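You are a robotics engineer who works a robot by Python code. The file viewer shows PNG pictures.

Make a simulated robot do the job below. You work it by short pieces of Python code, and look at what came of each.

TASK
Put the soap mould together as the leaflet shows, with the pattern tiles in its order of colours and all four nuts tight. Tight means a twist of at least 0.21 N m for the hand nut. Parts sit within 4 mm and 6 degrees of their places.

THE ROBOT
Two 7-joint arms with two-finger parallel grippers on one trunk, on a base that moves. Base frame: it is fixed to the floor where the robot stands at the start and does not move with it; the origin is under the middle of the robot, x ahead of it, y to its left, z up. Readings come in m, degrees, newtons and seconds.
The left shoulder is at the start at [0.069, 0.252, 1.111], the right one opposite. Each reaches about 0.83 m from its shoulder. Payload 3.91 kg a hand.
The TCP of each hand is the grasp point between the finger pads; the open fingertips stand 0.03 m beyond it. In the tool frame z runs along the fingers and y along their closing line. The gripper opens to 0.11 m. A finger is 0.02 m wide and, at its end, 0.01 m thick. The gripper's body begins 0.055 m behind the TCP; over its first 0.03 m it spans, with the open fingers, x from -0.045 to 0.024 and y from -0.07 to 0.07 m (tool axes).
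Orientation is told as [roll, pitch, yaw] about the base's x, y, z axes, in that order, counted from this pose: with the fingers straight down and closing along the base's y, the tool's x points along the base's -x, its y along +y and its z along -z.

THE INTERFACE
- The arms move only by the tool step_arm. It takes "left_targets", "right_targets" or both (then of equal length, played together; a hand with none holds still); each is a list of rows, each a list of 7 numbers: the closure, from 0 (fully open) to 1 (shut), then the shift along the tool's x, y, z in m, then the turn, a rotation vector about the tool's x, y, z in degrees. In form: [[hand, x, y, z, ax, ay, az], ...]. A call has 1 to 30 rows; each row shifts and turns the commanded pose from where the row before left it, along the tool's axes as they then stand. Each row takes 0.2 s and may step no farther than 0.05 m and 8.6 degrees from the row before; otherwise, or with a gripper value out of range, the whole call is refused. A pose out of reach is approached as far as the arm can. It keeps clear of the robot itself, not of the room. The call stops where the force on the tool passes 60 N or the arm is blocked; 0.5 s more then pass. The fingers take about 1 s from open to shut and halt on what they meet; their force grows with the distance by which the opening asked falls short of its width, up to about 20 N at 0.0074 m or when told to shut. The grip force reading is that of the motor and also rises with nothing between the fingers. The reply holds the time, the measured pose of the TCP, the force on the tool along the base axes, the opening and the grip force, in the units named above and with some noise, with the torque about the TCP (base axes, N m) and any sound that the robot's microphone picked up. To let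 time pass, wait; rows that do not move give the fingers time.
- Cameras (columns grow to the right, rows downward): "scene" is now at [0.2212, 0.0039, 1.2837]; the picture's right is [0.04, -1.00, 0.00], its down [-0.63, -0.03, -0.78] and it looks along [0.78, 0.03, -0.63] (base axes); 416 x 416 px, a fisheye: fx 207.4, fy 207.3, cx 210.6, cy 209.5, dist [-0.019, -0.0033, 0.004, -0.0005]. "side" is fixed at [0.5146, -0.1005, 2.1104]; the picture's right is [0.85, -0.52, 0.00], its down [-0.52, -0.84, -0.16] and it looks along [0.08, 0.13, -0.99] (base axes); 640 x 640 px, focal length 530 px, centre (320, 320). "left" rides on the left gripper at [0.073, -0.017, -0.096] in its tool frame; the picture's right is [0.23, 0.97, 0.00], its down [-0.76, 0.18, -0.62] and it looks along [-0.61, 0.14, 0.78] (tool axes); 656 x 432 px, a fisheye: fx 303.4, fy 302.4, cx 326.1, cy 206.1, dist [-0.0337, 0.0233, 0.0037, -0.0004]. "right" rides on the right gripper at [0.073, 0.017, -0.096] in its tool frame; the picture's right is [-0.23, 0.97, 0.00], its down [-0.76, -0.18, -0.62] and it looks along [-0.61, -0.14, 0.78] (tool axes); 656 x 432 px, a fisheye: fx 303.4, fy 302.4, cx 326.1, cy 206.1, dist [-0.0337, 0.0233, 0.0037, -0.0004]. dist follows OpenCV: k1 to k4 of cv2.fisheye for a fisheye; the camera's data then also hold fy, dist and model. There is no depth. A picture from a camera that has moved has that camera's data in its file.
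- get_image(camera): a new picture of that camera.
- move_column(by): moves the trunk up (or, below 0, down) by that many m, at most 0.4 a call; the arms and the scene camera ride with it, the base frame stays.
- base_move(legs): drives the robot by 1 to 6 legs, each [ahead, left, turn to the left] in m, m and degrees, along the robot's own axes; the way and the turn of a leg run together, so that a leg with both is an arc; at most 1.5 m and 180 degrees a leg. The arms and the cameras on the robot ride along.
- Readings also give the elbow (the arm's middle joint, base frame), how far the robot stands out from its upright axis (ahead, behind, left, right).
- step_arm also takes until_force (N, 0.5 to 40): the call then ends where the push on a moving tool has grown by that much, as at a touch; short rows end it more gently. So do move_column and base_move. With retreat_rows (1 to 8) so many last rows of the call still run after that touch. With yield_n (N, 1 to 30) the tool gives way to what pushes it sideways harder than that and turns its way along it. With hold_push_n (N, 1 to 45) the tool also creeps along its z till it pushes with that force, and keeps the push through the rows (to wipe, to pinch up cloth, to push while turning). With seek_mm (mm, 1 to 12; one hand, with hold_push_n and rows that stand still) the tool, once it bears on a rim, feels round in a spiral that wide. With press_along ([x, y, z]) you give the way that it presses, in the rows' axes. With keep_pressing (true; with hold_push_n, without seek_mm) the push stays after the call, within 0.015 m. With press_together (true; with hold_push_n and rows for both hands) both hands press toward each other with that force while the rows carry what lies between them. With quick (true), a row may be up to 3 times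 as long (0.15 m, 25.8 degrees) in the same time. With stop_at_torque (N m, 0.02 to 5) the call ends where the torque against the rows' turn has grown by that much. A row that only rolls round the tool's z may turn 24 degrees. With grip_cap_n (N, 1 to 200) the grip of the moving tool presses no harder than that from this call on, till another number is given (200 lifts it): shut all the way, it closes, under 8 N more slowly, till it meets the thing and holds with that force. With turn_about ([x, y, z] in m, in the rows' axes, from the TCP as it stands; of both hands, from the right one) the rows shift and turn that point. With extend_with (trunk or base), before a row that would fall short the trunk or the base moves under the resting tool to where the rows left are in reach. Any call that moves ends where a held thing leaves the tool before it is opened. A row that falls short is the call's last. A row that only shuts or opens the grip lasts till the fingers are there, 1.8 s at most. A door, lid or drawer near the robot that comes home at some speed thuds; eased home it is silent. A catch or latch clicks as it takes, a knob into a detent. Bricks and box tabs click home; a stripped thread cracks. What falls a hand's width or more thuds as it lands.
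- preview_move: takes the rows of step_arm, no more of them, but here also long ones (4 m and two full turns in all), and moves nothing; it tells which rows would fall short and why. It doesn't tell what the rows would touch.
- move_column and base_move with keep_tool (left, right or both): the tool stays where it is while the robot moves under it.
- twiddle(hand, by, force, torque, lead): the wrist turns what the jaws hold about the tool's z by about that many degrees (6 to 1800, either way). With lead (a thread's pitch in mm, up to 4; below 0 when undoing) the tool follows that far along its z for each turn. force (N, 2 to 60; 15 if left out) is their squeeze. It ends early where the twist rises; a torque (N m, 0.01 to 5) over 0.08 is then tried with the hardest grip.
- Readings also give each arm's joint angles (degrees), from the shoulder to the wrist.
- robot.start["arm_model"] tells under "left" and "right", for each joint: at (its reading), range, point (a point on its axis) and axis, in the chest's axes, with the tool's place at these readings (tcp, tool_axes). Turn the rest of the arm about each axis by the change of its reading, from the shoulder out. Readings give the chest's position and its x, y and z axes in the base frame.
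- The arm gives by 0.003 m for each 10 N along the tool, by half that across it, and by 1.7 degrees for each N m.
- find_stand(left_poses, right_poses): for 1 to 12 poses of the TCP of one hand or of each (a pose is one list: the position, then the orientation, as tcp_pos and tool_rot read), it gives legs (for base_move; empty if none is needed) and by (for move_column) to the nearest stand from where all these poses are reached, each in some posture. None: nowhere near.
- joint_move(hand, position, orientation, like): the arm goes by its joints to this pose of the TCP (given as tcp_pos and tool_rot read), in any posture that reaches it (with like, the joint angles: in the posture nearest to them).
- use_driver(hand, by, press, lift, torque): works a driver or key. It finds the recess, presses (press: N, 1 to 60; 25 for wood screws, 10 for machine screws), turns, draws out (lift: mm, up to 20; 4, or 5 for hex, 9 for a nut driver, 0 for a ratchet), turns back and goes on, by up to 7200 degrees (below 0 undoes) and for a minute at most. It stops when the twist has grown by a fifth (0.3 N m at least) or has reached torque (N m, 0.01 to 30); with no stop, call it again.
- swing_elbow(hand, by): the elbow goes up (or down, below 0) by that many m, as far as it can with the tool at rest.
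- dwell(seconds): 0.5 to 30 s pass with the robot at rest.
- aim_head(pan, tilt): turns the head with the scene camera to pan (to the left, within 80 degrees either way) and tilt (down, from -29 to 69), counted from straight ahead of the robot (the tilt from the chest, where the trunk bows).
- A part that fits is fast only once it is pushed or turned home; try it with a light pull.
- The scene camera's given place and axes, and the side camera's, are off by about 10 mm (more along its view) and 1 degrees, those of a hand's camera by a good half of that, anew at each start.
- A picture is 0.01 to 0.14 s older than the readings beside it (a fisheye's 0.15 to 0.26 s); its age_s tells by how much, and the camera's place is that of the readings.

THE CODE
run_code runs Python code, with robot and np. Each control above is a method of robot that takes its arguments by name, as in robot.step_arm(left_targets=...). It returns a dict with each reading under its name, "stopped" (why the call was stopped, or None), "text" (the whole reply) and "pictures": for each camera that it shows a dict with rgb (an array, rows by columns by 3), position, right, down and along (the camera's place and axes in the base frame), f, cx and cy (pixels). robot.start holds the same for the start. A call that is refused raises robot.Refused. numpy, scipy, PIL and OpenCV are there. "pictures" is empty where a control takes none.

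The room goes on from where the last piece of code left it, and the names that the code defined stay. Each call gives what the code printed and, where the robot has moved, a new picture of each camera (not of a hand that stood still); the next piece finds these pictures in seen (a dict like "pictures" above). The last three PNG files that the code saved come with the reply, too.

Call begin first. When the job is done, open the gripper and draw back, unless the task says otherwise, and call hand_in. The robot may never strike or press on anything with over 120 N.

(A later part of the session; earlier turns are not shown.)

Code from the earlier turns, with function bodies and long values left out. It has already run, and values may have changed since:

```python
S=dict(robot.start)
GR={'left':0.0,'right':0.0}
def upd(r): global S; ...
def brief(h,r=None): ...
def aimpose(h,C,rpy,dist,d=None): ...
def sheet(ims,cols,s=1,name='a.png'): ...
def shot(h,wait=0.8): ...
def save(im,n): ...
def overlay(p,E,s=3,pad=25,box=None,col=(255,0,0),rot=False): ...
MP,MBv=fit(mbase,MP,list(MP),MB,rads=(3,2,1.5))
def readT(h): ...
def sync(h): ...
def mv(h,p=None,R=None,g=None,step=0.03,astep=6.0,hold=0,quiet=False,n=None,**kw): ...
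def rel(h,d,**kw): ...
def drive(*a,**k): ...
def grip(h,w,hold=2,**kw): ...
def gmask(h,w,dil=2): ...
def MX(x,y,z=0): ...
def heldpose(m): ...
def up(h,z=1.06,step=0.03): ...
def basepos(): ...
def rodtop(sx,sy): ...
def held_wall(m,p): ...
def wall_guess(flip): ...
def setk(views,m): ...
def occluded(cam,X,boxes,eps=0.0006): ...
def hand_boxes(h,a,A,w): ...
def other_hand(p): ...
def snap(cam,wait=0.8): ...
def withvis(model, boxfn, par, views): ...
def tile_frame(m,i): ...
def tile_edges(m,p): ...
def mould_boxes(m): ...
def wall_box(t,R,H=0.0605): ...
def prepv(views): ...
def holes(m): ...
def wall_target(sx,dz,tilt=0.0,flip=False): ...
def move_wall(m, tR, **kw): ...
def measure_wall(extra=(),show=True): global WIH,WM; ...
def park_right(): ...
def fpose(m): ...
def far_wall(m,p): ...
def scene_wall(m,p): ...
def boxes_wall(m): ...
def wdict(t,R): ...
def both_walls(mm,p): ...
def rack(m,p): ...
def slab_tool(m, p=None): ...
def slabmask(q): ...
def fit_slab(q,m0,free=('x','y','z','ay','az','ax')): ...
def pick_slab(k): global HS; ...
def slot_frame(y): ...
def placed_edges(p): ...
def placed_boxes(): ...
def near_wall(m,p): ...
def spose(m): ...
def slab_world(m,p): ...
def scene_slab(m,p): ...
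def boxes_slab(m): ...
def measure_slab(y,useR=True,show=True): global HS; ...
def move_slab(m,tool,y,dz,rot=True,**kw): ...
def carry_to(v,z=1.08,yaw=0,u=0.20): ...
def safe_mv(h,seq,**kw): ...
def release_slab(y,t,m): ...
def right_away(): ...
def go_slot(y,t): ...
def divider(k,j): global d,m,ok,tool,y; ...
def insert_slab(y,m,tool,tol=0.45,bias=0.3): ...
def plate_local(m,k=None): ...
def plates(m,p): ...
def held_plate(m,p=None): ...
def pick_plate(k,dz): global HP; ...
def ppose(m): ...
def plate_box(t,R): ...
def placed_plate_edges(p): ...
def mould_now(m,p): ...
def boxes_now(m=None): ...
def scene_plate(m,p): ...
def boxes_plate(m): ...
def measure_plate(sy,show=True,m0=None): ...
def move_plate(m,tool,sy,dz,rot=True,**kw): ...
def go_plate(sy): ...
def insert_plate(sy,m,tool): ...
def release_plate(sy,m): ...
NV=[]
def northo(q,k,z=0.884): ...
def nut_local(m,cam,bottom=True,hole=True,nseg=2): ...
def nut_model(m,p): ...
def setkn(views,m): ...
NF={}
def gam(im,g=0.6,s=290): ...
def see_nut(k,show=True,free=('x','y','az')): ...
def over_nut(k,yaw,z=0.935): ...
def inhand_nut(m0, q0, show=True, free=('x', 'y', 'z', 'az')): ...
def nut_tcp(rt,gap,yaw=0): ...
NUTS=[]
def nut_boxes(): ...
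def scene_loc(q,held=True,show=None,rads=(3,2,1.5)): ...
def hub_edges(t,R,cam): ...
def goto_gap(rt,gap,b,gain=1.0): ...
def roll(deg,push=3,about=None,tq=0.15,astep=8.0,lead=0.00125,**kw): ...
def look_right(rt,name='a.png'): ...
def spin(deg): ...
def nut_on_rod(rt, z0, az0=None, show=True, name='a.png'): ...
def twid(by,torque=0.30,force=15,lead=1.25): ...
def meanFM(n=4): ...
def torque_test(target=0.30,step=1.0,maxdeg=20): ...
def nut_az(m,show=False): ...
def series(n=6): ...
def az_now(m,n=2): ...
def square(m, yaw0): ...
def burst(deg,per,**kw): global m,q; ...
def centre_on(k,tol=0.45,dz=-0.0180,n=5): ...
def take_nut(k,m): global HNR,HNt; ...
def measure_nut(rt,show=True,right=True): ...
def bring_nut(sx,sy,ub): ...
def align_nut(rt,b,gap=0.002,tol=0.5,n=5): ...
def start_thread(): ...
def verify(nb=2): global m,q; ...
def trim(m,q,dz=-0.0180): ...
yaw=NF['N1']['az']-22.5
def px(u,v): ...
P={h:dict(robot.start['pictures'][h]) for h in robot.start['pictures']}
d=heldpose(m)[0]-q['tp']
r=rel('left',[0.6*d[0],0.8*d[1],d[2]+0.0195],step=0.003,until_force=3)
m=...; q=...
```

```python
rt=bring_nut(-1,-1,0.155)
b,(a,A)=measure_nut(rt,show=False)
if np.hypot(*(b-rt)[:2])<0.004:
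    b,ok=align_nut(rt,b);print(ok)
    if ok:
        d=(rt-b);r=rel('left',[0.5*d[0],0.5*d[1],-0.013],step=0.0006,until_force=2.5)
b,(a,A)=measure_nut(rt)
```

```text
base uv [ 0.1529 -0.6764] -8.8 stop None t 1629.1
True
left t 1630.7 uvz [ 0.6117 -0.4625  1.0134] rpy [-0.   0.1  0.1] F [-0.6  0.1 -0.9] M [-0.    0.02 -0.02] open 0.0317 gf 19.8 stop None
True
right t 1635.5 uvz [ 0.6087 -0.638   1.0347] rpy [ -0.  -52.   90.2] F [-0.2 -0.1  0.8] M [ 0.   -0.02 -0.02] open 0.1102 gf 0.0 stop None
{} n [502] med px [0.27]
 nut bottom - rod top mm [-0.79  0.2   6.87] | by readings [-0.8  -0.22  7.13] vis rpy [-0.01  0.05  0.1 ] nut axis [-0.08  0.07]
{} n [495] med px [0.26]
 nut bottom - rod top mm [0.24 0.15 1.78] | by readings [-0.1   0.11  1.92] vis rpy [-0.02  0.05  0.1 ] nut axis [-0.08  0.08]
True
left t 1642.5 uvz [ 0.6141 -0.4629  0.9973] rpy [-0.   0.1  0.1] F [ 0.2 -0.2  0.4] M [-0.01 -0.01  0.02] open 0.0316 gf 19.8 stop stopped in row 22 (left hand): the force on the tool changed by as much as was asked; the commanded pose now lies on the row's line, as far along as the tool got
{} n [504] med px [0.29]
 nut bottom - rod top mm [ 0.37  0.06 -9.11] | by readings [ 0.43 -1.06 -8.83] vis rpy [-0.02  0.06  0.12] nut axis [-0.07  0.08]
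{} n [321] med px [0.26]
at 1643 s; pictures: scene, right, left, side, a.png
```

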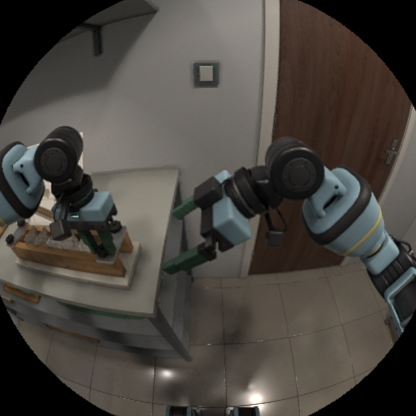

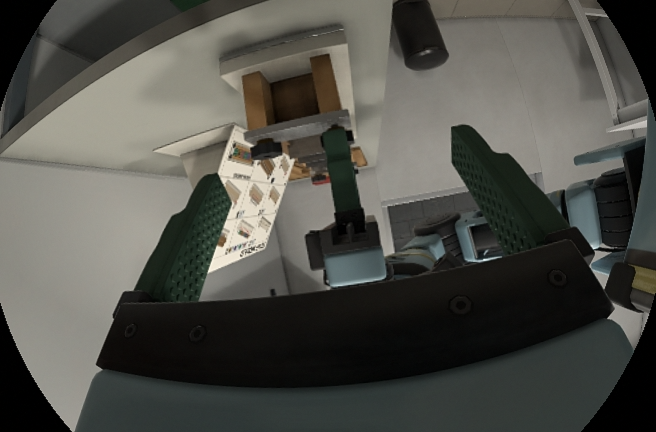

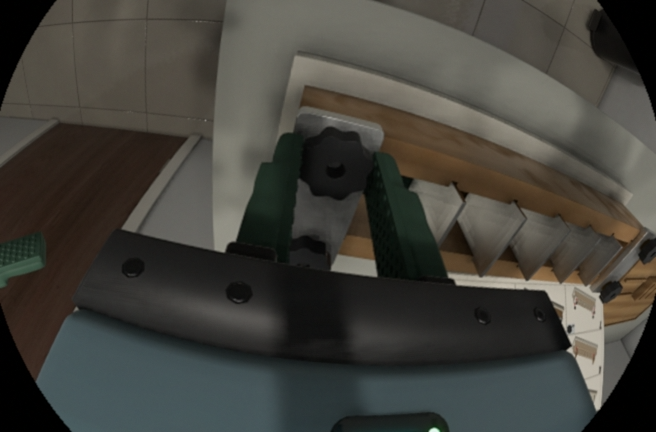

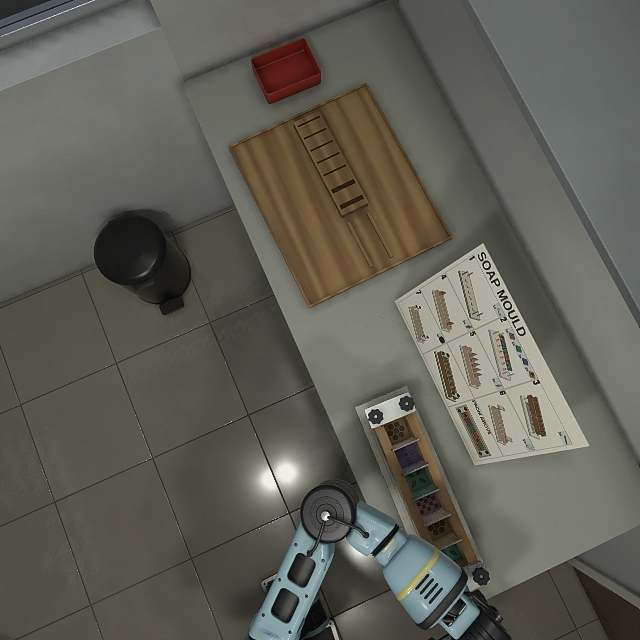

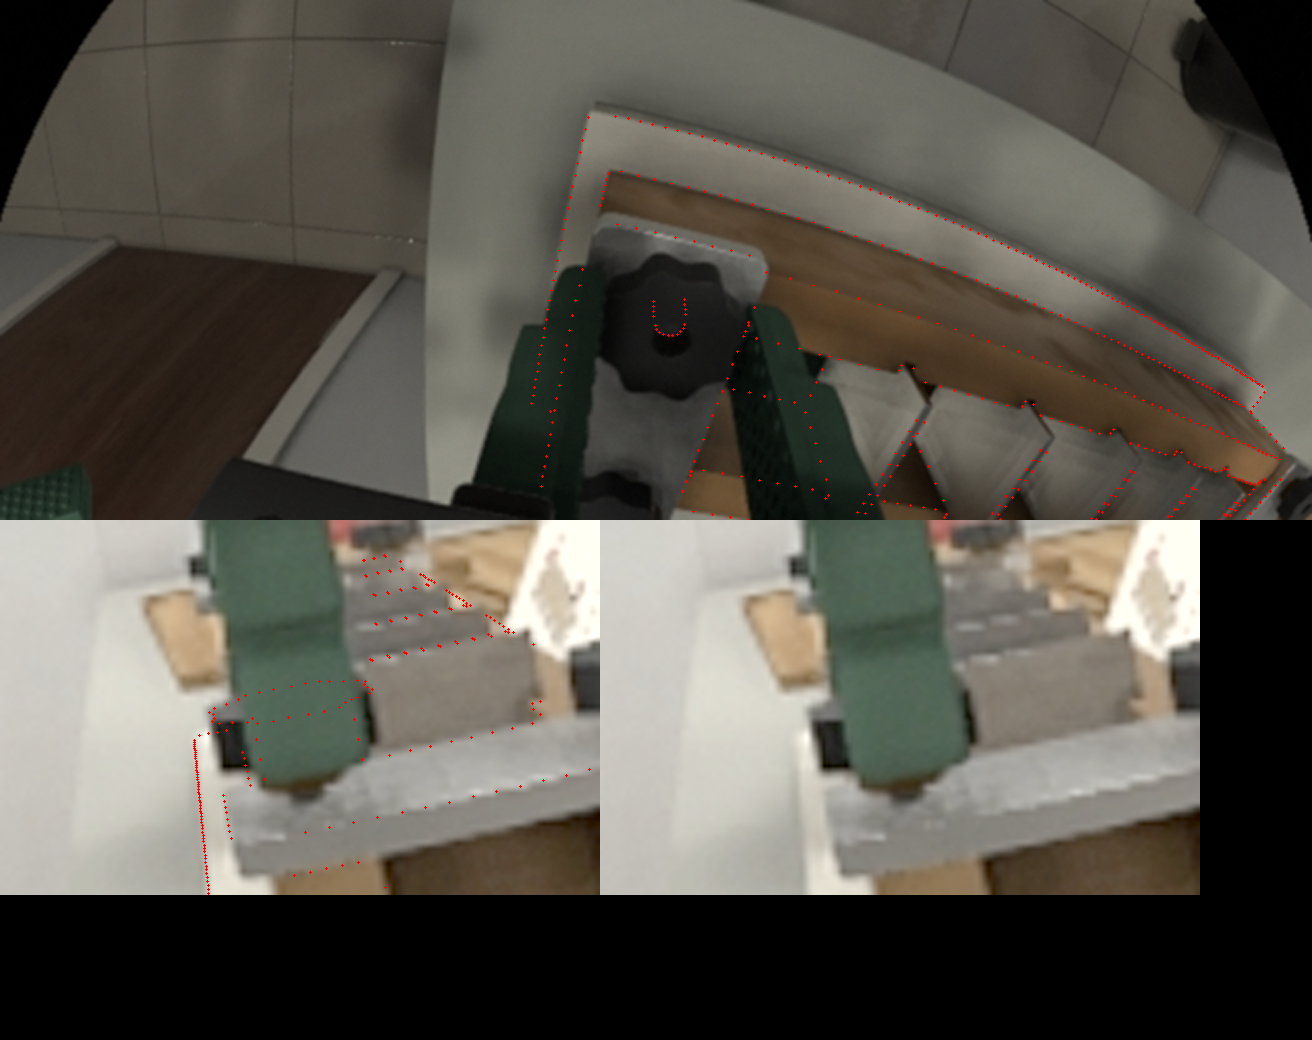

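```python
print(S['left_joint angles'],S.get("left joints allow a turn about the tool's z of"))
ok=start_thread();print(ok)
if ok:
    mv('left',readT('left')[0],quiet=True)
    grip('left',0.046,hold=2);sync('left');spin(-225)
    m,q,off=nut_on_rod(rt,0.9768,show=False)
    m,q=trim(m,q)
    d=heldpose(m)[0]-q['tp']
    if np.hypot(*d[:2])<0.001 and -0.0195<d[2]<-0.0168:
        r=twid(1200)
    m,q,off=nut_on_rod(rt,0.9738)
vr,_=look_right(rt,'b.png')
```

```text
[124.6, 49.0, -82.8, 114.3, 98.1, -98.8, 66.9] [240.0, -100.0]
left t 1644.9 uvz [ 0.6139 -0.4635  0.9971] rpy [  0.    0.1 -45. ] F [ 0.2 -1.2  2.7] M [-0.    0.03  0.05] open 0.0316 gf 20.1 stop None
["left joints allow a turn about the tool's z of: [190.0, -150.0]", 'stops so far: 1']
left t 1647.4 uvz [ 0.6115 -0.4639  0.9971] rpy [   0.     0.1 -125.1] F [-3.1  1.4  2.2] M [0.04 0.02 0.05] open 0.0316 gf 19.7 stop None
["left joints allow a turn about the tool's z of: [110.0, -230.0]", 'stops so far: 1']
left t 1649.8 uvz [ 0.6122 -0.4622  0.9973] rpy [  0.1  -0.1 157.4] F [-3.1  0.9  1.8] M [-0.04  0.04  0.02] open 0.0316 gf 20.1 stop None
["left joints allow a turn about the tool's z of: [30.0, -310.0]", 'stops so far: 1']
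left t 1651.4 uvz [ 0.6123 -0.4622  0.9973] rpy [  0.1  -0.3 157.3] F [-2.4  1.1 -3. ] M [-0.04  0.07 -0.01] open 0.0316 gf 19.6 stop None
 pull: rose mm 0.0 mean F [-2.95, 1.38, -3.91]
True
left t 1652.8 uvz [ 0.614  -0.4614  0.9962] rpy [  0.   -0.3 157.4] F [-0.1  0.2  0.4] M [-0.02 -0.01  0.03] open 0.0455 gf 0.1 stop None
left t 1655.8 uvz [ 0.6147 -0.4623  0.9948] rpy [-0.   0.1 22.4] F [-0.2 -0.1  0.3] M [ 0.03 -0.04  0.02] open 0.0455 gf 0.1 stop None
{} n [279] med px [0.19]
 inliers 44 nut-tcp [ -0.41   0.15 -18.71] az 45.2 nut top in mould frame - rod [0.26 0.27 6.4 ] vis-read [-0.18  0.66 -0.12]
left t 1713.4 uvz [ 0.613  -0.4617  0.9936] rpy [ -0.2   0.2 172.9] F [-0.4  0.4  0.2] M [0.04 0.01 0.02] open 0.0491 gf 0.0 stop the twist at the wrist rose to the torque asked for
['stops so far: 1', 'fingers rolled: 921.0', 'strokes: 7', 'stopped: the twist at the wrist rose to the torque asked for'] [103.6, 43.3, -55.5, 114.8, 88.6, -116.0, -118.9]
{} n [194] med px [0.25]
 inliers 32 nut-tcp [ -0.51   0.12 -18.66] az 189.3 nut top in mould frame - rod [ 0.12 -0.23  4.62] vis-read [-0.06 -0.09 -0.23]
{} n [328] med px [0.28]
at 1715 s; pictures: scene, left, side, a.png, b.png
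```

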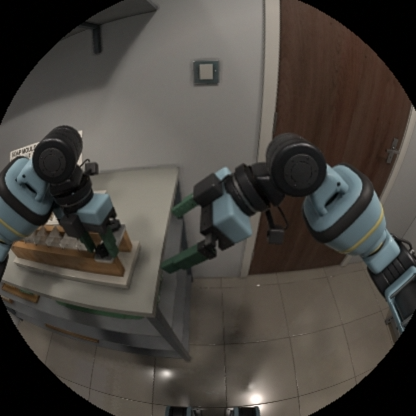

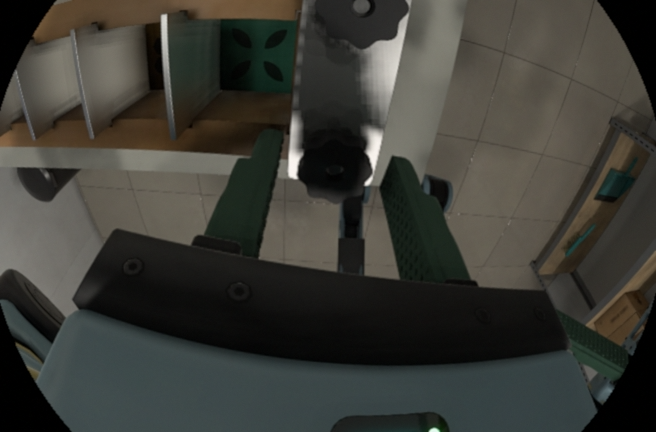

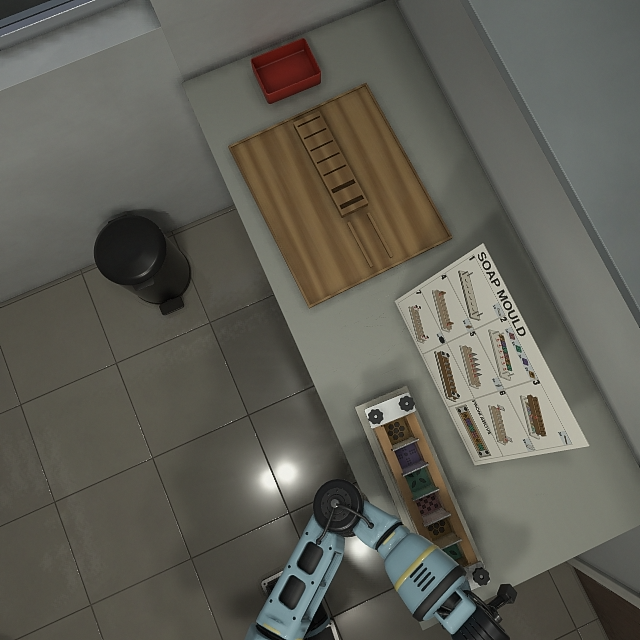

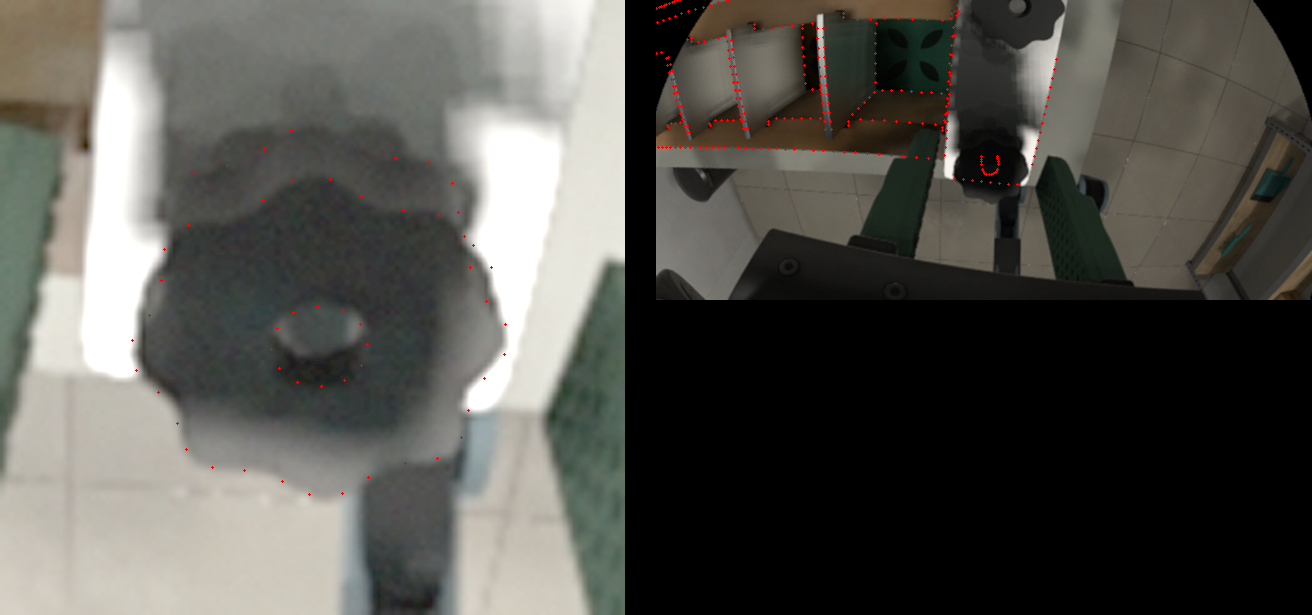

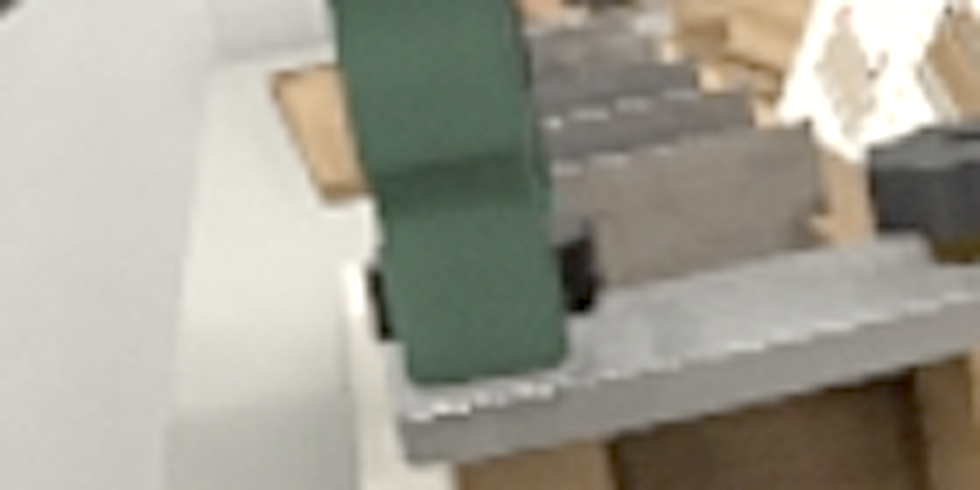

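```python
verify(3)
m,q,off=nut_on_rod(rt,0.9738,az0=m['az'])
NUTS.append((-1,-1))
```

```text
left t 1717.0 uvz [ 0.6141 -0.4636  0.9937] rpy [  0.2  -0.1 -11.1] F [ 0.4 -0.  -0.3] M [ 0.   -0.01  0.  ] open 0.0491 gf 0.0 stop None
az 189.54 yaw -11.25 nut-tcp [ -1.19   0.23 -16.8 ]
nut-tcp [  0.23   0.24 -18.62]
left t 1720.3 uvz [ 0.6119 -0.4623  0.9938] rpy [ -0.   -0.1 -11.2] F [0.5 0.2 3.1] M [ 0.02 -0.03  0.05] open 0.0318 gf 19.7 stop None
gripped az 189.6
 end Mz 0.23 F [-0.6, 0.1, 0.2] open 0.032 t 1722.3 None []
[(1722.5, 0.23), (1722.8, 0.19), (1723.1, 0.16)]
   az 188.94 yaw -16.99
 end Mz 0.21 F [0.1, -0.7, 0.5] open 0.0321 t 1725.1 None []
[(1725.5, 0.25), (1725.8, 0.16), (1726.1, 0.14)]
   az 187.37 yaw -22.98
 end Mz 0.17 F [-0.8, -0.2, -0.3] open 0.032 t 1728.1 None []
[(1728.3, 0.16), (1728.6, 0.12), (1728.9, 0.07)]
   az 187.13 yaw -28.82
left t 1730.4 uvz [ 0.6122 -0.4624  0.9935] rpy [  0.1  -0.2 -29.4] F [-0.4  0.6  1. ] M [ 0.02  0.01 -0.03] open 0.0459 gf 0.0 stop None
az after 187.08 turned 2.52
{} n [324] med px [0.27]
 inliers 49 nut-tcp [  0.35  -0.16 -19.12] az 186.9 nut top in mould frame - rod [-0.06 -0.14  3.85] vis-read [ 0.51  0.34 -0.33]
at 1732 s; pictures: scene, left, side, a.png
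```

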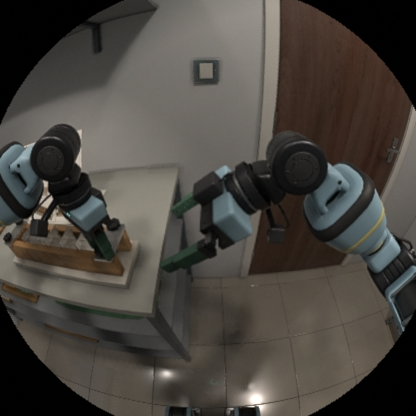

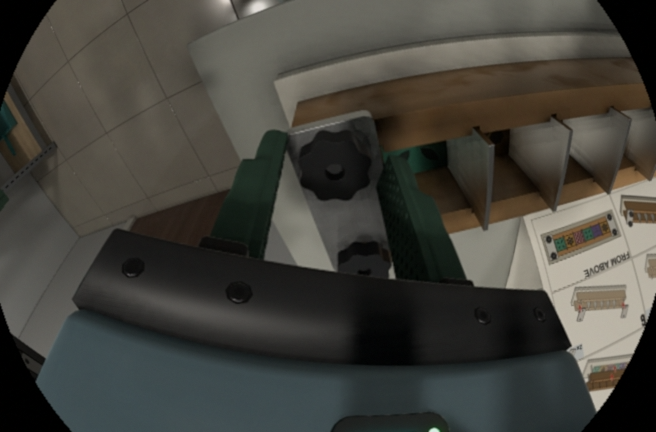

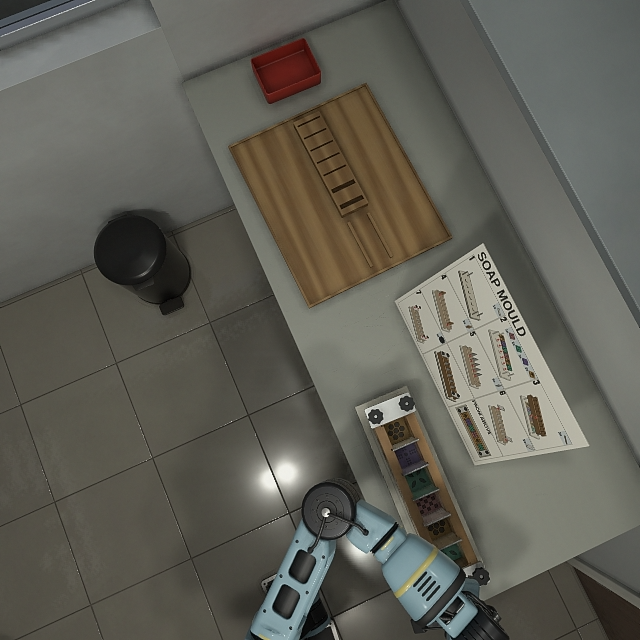

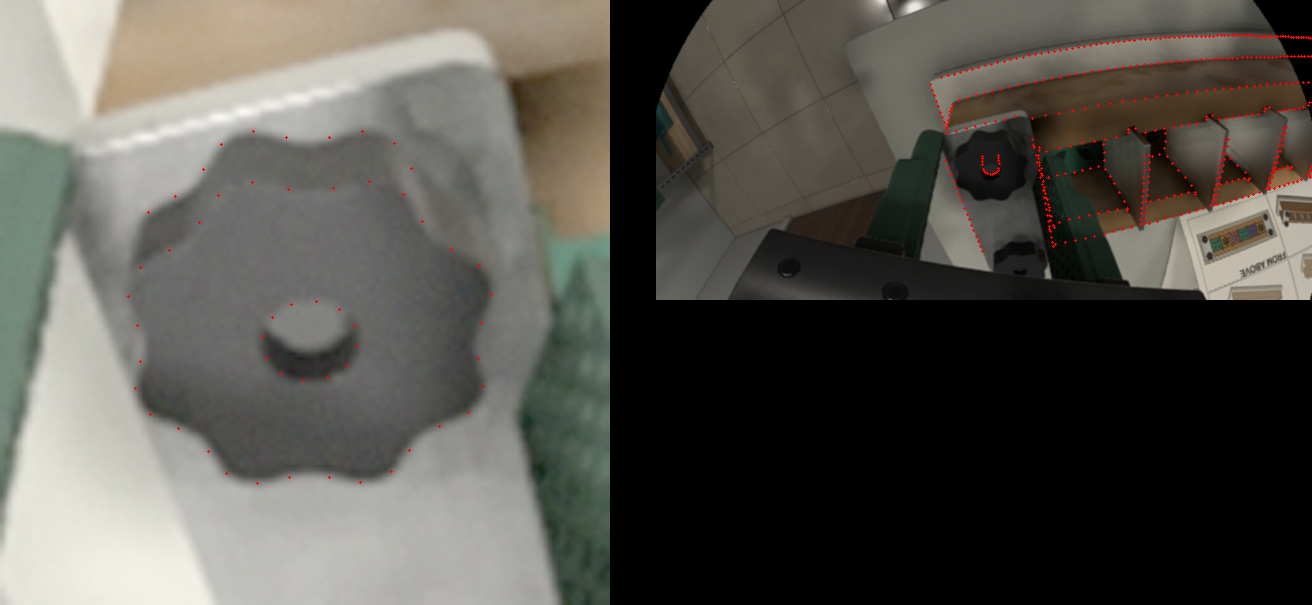

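```python
AZ={(1,1):23.0,(-1,1):2.75,(1,-1):6.96,(-1,-1):7.0}
def recheck(s,move=True):
    global m,q,rt
    rt=rodtop(*s);y=AZ[s]-22.5;y=y-45*np.round(y/45)
    sync('left');GR['left']=1-0.048/0.11
    if move:
        up('left',1.03,step=0.015)
        if not safe_mv('left',[([rt[0],rt[1],1.03],[0,0,y]),([rt[0],rt[1],1.012],[0,0,y])]): return
        m,q,off=nut_on_rod(rt,0.9738,az0=y+22.5,show=False);d=heldpose(m)[0]-q['tp']
        if np.hypot(*d[:2])>0.004: print('far off');return
        r=rel('left',[0.7*d[0],0.7*d[1],d[2]+0.0183],step=0.004,until_force=3,quiet=True)
        if r['stopped']: return
    else: mv('left',None,[0,0,y],quiet=True)
    for i in range(3):
        m,q,off=nut_on_rod(rt,0.9738,az0=y+22.5,show=False);d=heldpose(m)[0]-q['tp']
        if np.hypot(*d[:2])<0.0007 and abs(d[2]+0.0183)<0.001: break
        rel('left',0.6*np.array([d[0],d[1],d[2]+0.0183]),quiet=True)
    m,q,a0=az_now(m);print(s,'az now',round(a0%45,2),'was',AZ[s])
    grip('left',0.0,hold=3,grip_cap_n=200)
    burst(8,2.0)
    grip('left',0.048,hold=2);sync('left')
    m,q,a1=az_now(m);print(s,'turned',round(a0-a1,2));AZ[s]=a1%45
recheck((-1,-1),move=False)
right_away()
recheck((1,-1))
```

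```text
{} n [417] med px [0.28]
 inliers 41 nut-tcp [  0.91   0.14 -18.9 ] az 7.0 nut top in mould frame - rod [-0.2  -0.14  4.21] vis-read [ 0.9   0.68 -0.23]
{} n [412] med px [0.28]
 inliers 37 nut-tcp [ -0.12   0.19 -17.79] az 6.9 nut top in mould frame - rod [-0.14 -0.11  4.23] vis-read [0.39 1.03 0.13]
(-1, -1) az now 7.1 was 7.0
left t 1737.5 uvz [ 0.6131 -0.4642  0.9912] rpy [  0.3   0.2 -15.5] F [-0.4 -0.2 -1.4] M [-0.01 -0.02  0.  ] open 0.0318 gf 19.8 stop None
 end Mz 0.24 F [0.2, -0.6, -0.5] open 0.032 t 1738.8 None []
[(1739.0, 0.16), (1739.3, 0.14), (1739.6, 0.15)]
   az 6.28 yaw -23.15
left t 1741.1 uvz [ 0.6132 -0.4642  0.9912] rpy [  0.1   0.2 -23.2] F [-0.2 -0.6  0.1] M [ 0.04 -0.02 -0.01] open 0.0478 gf 0.0 stop None
(-1, -1) turned 0.84
{} n [263] med px [0.27]
 inliers 41 nut-tcp [  0.05  -0.41 -38.54] az 7.3 nut top in mould frame - rod [ 0.06 -0.17  3.84] vis-read [0.77 0.43 0.25]
{} n [235] med px [0.3]
 inliers 40 nut-tcp [  0.08  -0.22 -18.23] az 7.4 nut top in mould frame - rod [-0.09 -0.46  4.68] vis-read [-0.08  0.04  0.49]
(1, -1) az now 7.39 was 6.96
left t 1754.4 uvz [ 0.685  -0.4633  0.9925] rpy [ -0.1   0.1 -15.9] F [-0.2 -1.2 -0.6] M [-0.03 -0.   -0.02] open 0.0318 gf 19.8 stop None
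 end Mz 0.25 F [0.0, 2.9, -0.5] open 0.0323 t 1755.7 None []
[(1755.9, 0.14), (1756.2, 0.17), (1756.5, 0.15)]
   az 6.51 yaw -23.58
left t 1758.0 uvz [ 0.6854 -0.4638  0.9919] rpy [  0.3   0.1 -23.6] F [ 0.1  0.3 -0.4] M [ 0.03  0.01 -0.06] open 0.0477 gf 0.0 stop None
(1, -1) turned 1.08
at 1759 s; pictures: scene, right, left, side
```

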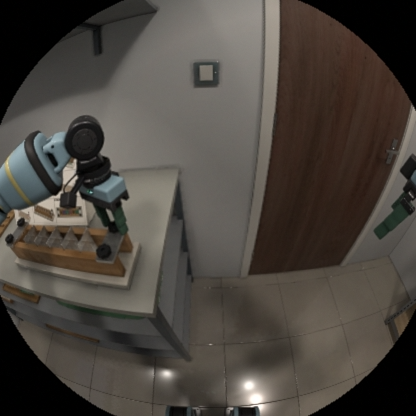

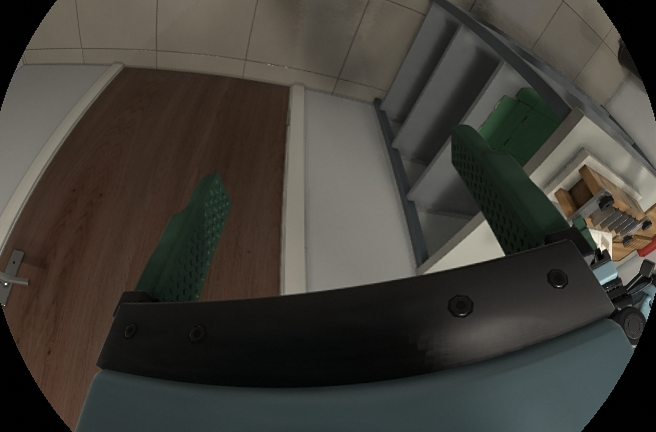

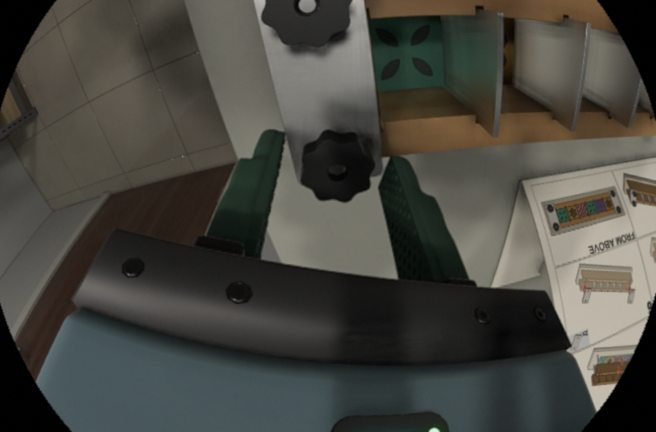

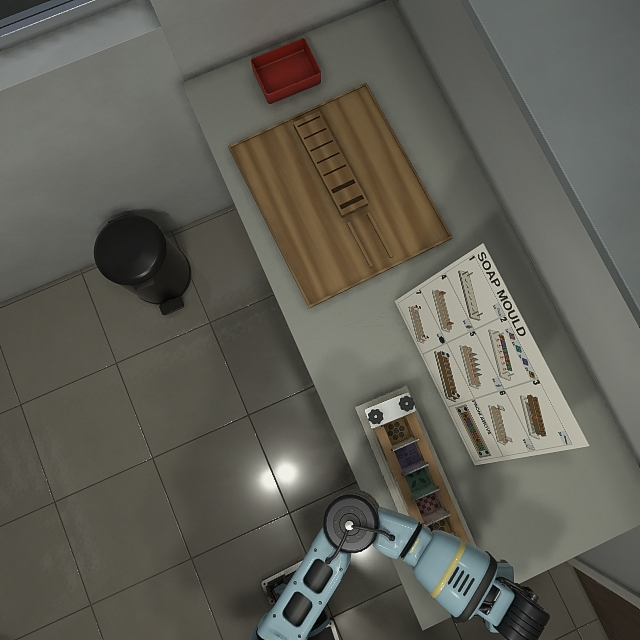

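```python
sync('left');up('left',1.06,step=0.02)
carry_to(-0.31,z=1.06,u=0.17)
recheck((1,1))
recheck((-1,1))
```

```text
base uv [ 0.1712 -0.312 ] -8.8 stop None t 1765.6
{} n [196] med px [0.35]
 inliers 40 nut-tcp [  0.35  -0.68 -38.25] az 23.4 nut top in mould frame - rod [ 0.43 -0.02  3.64] vis-read [0.13 0.58 0.07]
{} n [181] med px [0.38]
 inliers 39 nut-tcp [  0.29  -0.54 -18.67] az 23.5 nut top in mould frame - rod [0.39 0.09 3.64] vis-read [0.21 0.5  0.3 ]
(1, 1) az now 23.35 was 23.0
left t 1772.7 uvz [ 0.69   -0.0896  0.9929] rpy [-0.2  0.   0.6] F [ 0.8 -1.  -0.3] M [ 0.02 -0.01  0.02] open 0.0319 gf 19.6 stop None
 end Mz 0.2 F [-0.7, 0.3, -0.3] open 0.0322 t 1774.0 None []
[(1774.2, 0.2), (1774.5, 0.19), (1774.8, 0.11)]
   az 22.12 yaw -7.45
left t 1776.3 uvz [ 0.6904 -0.0896  0.9929] rpy [ 0.   0.  -7.5] F [0.2 0.3 0.3] M [-0.    0.01 -0.02] open 0.0481 gf 0.1 stop None
(1, 1) turned 0.86
{} n [460] med px [0.2]
 inliers 37 nut-tcp [ -0.23  -0.34 -37.83] az 3.5 nut top in mould frame - rod [ 0.44 -0.02  3.58] vis-read [-0.41  0.23 -0.46]
{} n [405] med px [0.23]
 inliers 37 nut-tcp [ -0.77  -0.05 -19.02] az 2.8 nut top in mould frame - rod [0.41 0.09 3.58] vis-read [ 0.47  0.03 -0.53]
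{} n [400] med px [0.22]
 inliers 37 nut-tcp [  0.05  -0.07 -17.79] az 3.1 nut top in mould frame - rod [0.33 0.11 3.72] vis-read [ 0.07  0.03 -0.29]
(-1, 1) az now 3.07 was 2.75
left t 1786.7 uvz [ 0.6193 -0.0881  0.9918] rpy [ -0.1   0.2 -19.7] F [0.8 0.4 0. ] M [ 0.01  0.02 -0.02] open 0.0318 gf 20.6 stop None
 end Mz 0.33 F [-0.3, -0.6, 0.0] open 0.0313 t 1787.9 None []
[(1788.1, 0.24), (1788.4, 0.19), (1788.7, 0.15)]
   az 2.84 yaw -27.56
left t 1790.2 uvz [ 0.6195 -0.0881  0.9918] rpy [ -0.1   0.2 -27.6] F [-0.1  0.5 -0.3] M [-0.05 -0.01  0.  ] open 0.0483 gf 0.0 stop None
(-1, 1) turned 0.79
at 1791 s; pictures: scene, right, left, side
```

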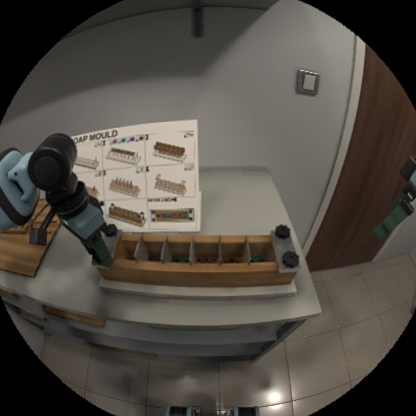

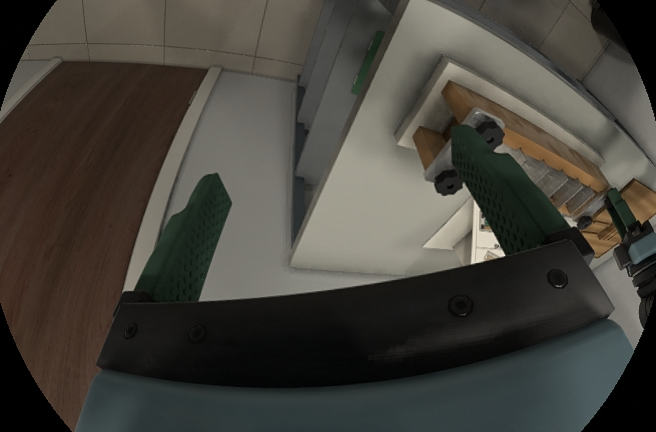

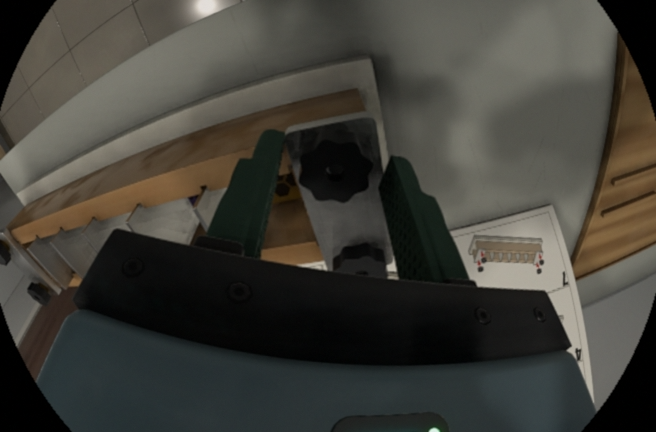

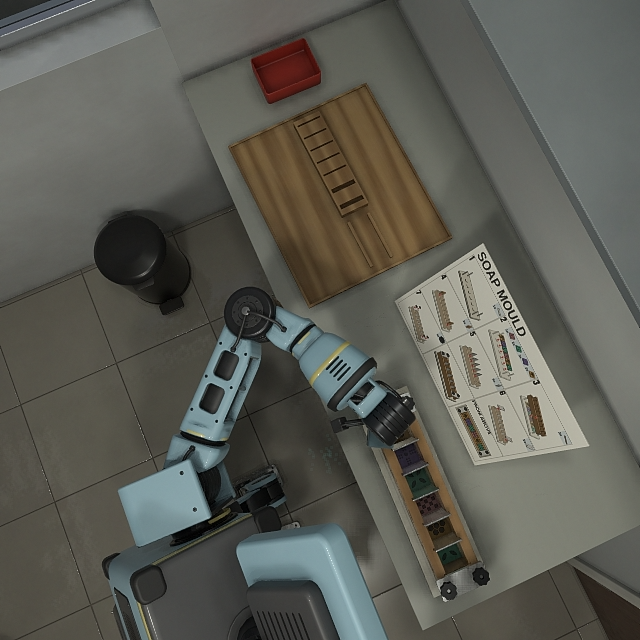

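```python
sync('left');up('left',1.06,step=0.02);grip('left',0.11,hold=1)
FV=[]
for v_ in(-0.17,-0.275):
    C=MX(0,v_-MP['v'],0.04)
    pp=aimpose('left',C,[0,10,0],0.27)
    ok=safe_mv('left',[(pp,[0,10,0])]);print(ok,np.round(pp,3))
    q=shot('left');a,A,vv_,mod=scene_loc(q,held=False,rads=(5,3,2,1.5));FV.append((vv_,mod));print(np.round((a-q['tp'])*1000,2))
sheet([overlay(v_,mod({},v_),s=2,box=(0,0,656,260),rot=True) for v_,mod in FV],1,1,'a.png')
sheet([gam(overlay(v_,np.zeros((0,6)),s=2,box=(0,0,656,260),rot=True),0.8,270) for v_,mod in FV],1,1,'b.png')
```

```text
left t 1793.4 uvz [ 0.6189 -0.0884  1.0589] rpy [ -0.1   0.2 -27.6] F [-0.4 -1.5  0. ] M [-0.01  0.01  0.03] open 0.1098 gf 0.0 stop None
True [ 0.656 -0.191  1.082]
{} n [565] med px [0.18]
[-0.11  0.77 -0.29]
True [ 0.655 -0.296  1.082]
{} n [543] med px [0.2]
[0.51 0.72 0.18]
at 1797 s; pictures: scene, left, side, a.png, b.png
```

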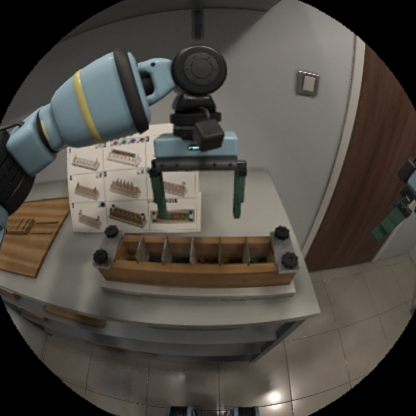

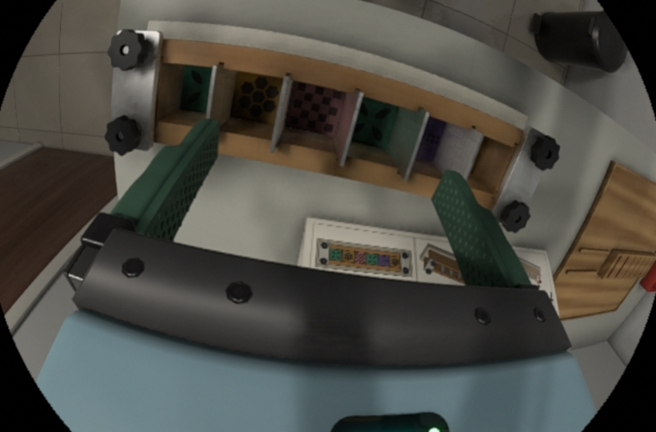

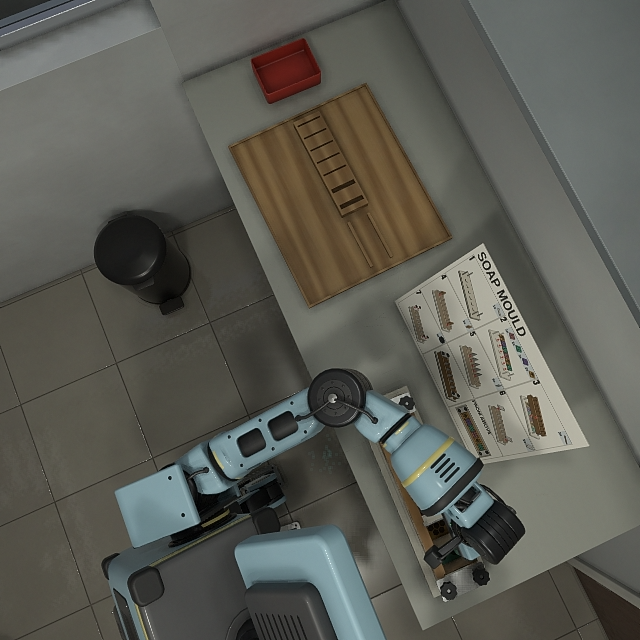

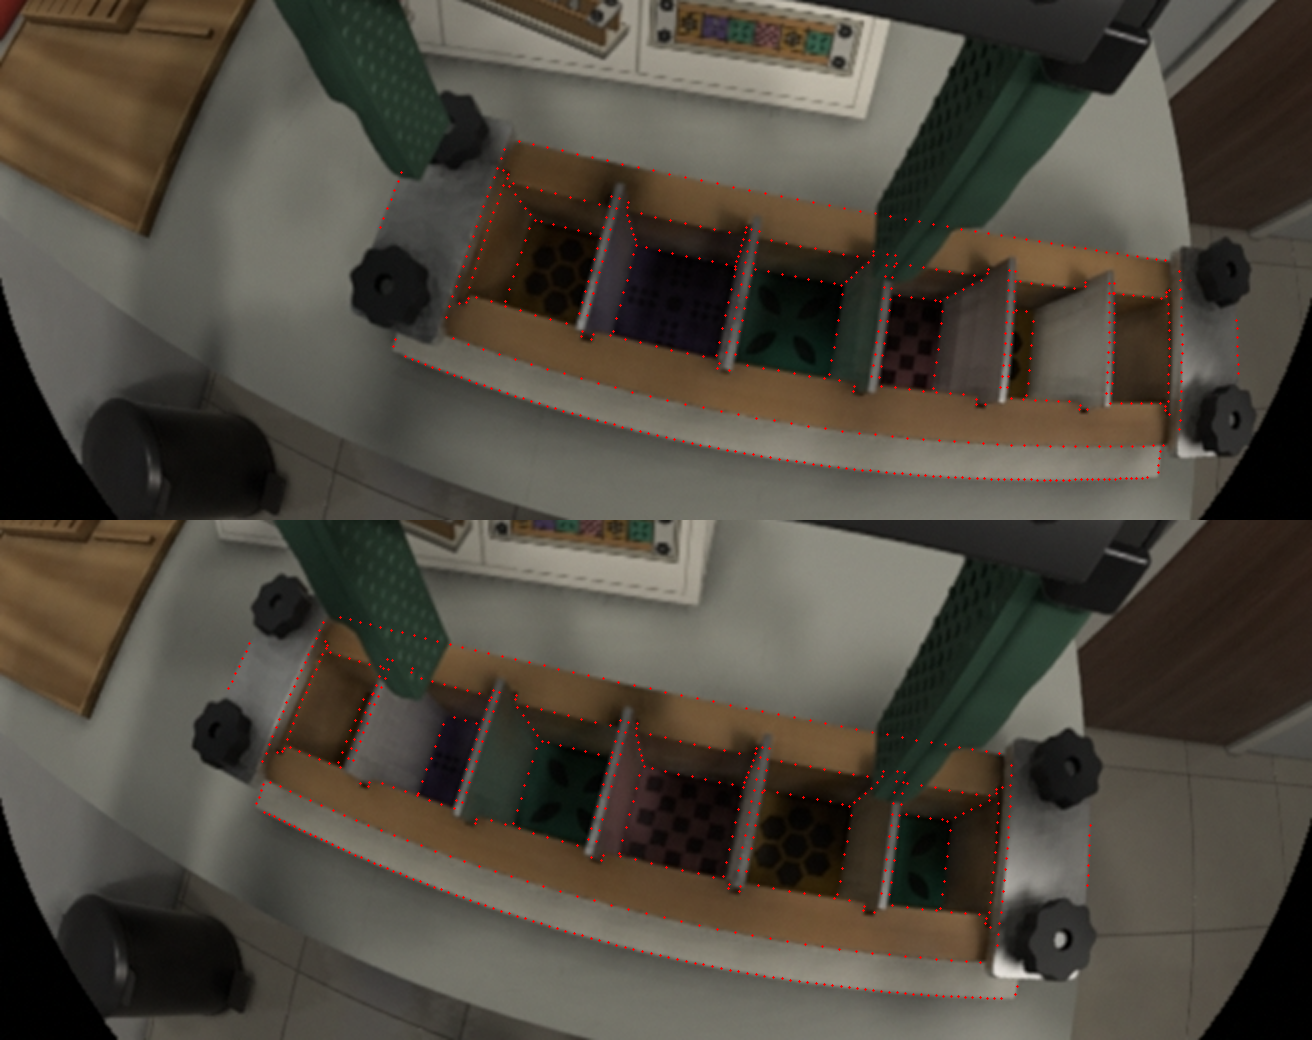

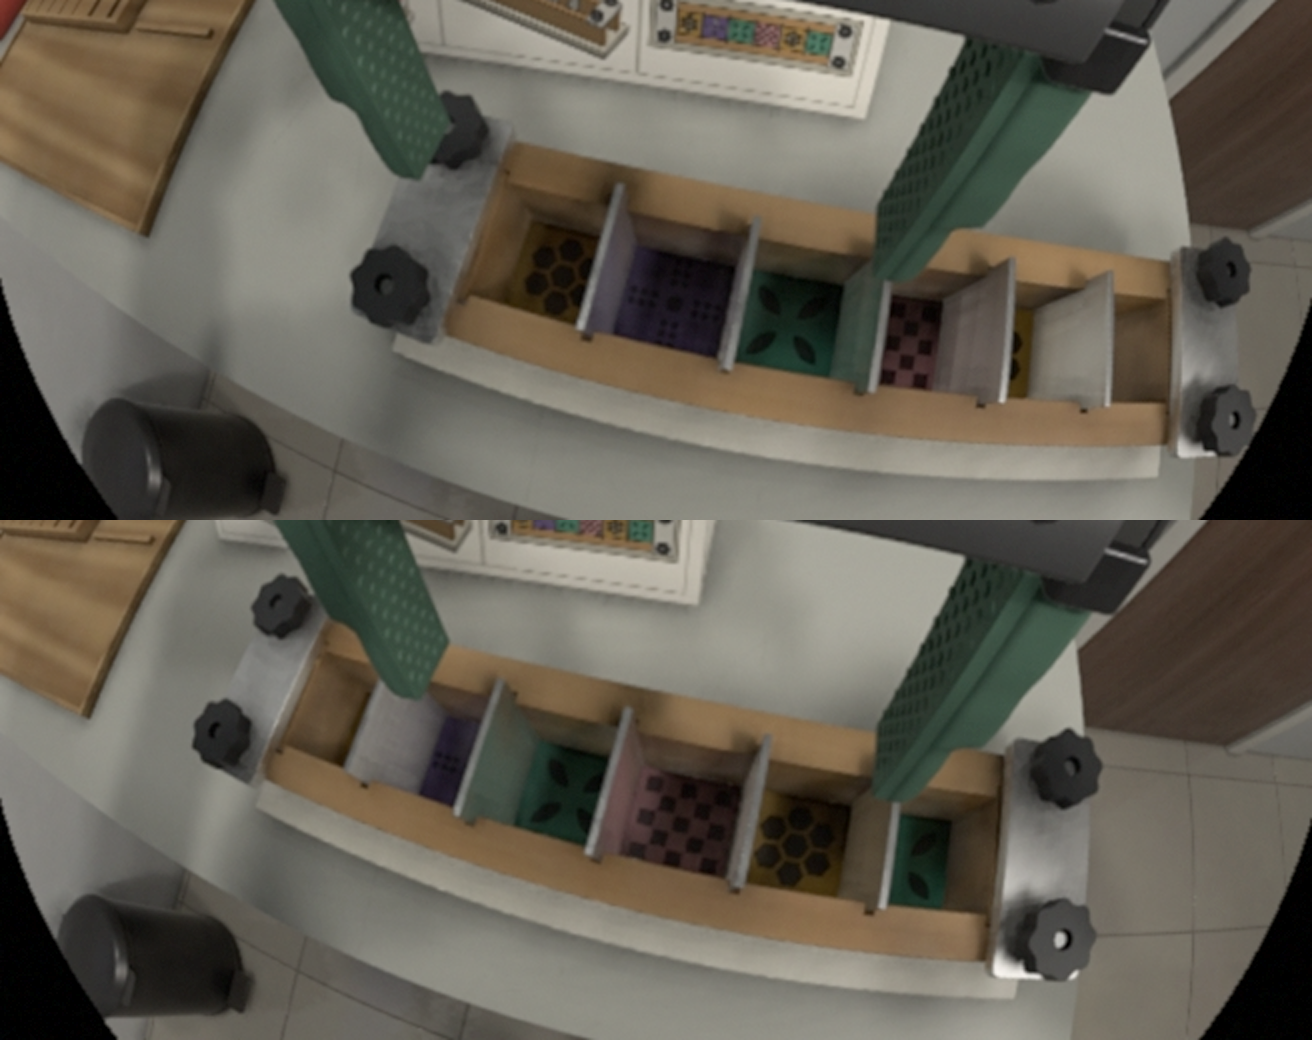

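```python
bp=basepos()
print(safe_mv('left',[([bp[0]+0.45,-0.12,1.12],[0,0,0]),([bp[0]+0.42,bp[1]+0.33,1.12],[0,-15,-30])]))
drive(0.10,-0.30)
r=upd(robot.dwell(seconds=2));brief('left');brief('right')
```

```text
True
base uv [ 0.1011 -0.2957] -8.9 stop None t 1802.0
left t 1804.0 uvz [0.5206 0.0292 1.1193] rpy [ -0.  -15.1 -30. ] F [0.6 0.2 0.7] M [ 0.    0.   -0.04] open 0.1098 gf 0.1 stop None
right t 1804.0 uvz [ 0.5193 -0.6283  1.1023] rpy [ -0.1 -14.9  30.2] F [-0.2  0.1  0.6] M [-0.    0.01 -0.02] open 0.1102 gf 0.1 stop None
at 1804 s; pictures: scene, right, left, side
```

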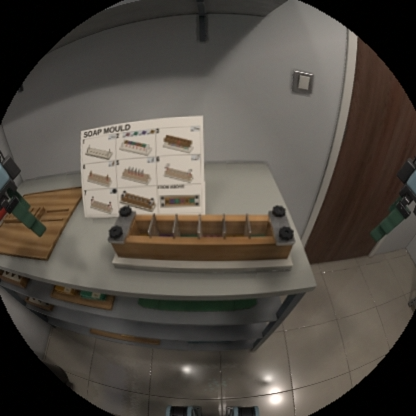

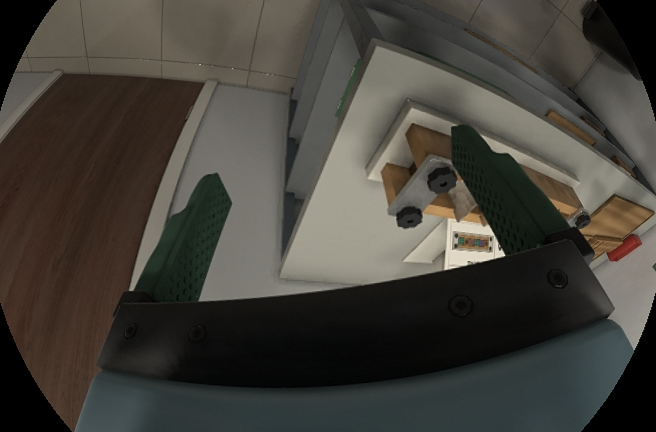

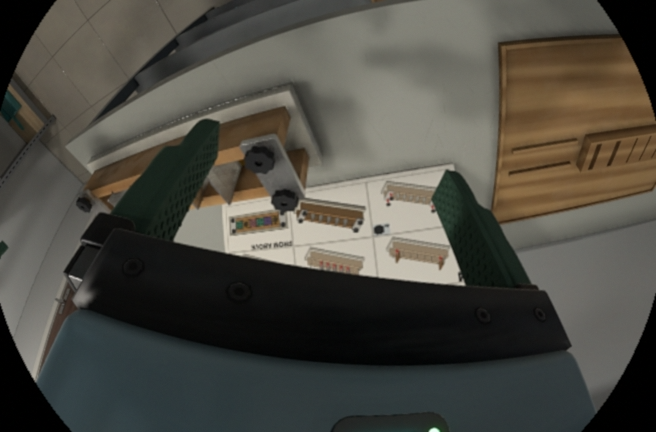

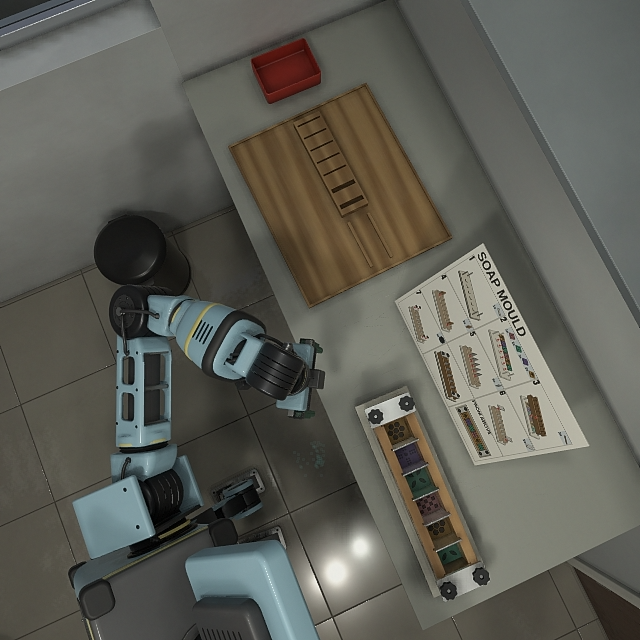

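Request:
hand_in()

```text
Handed in.
```

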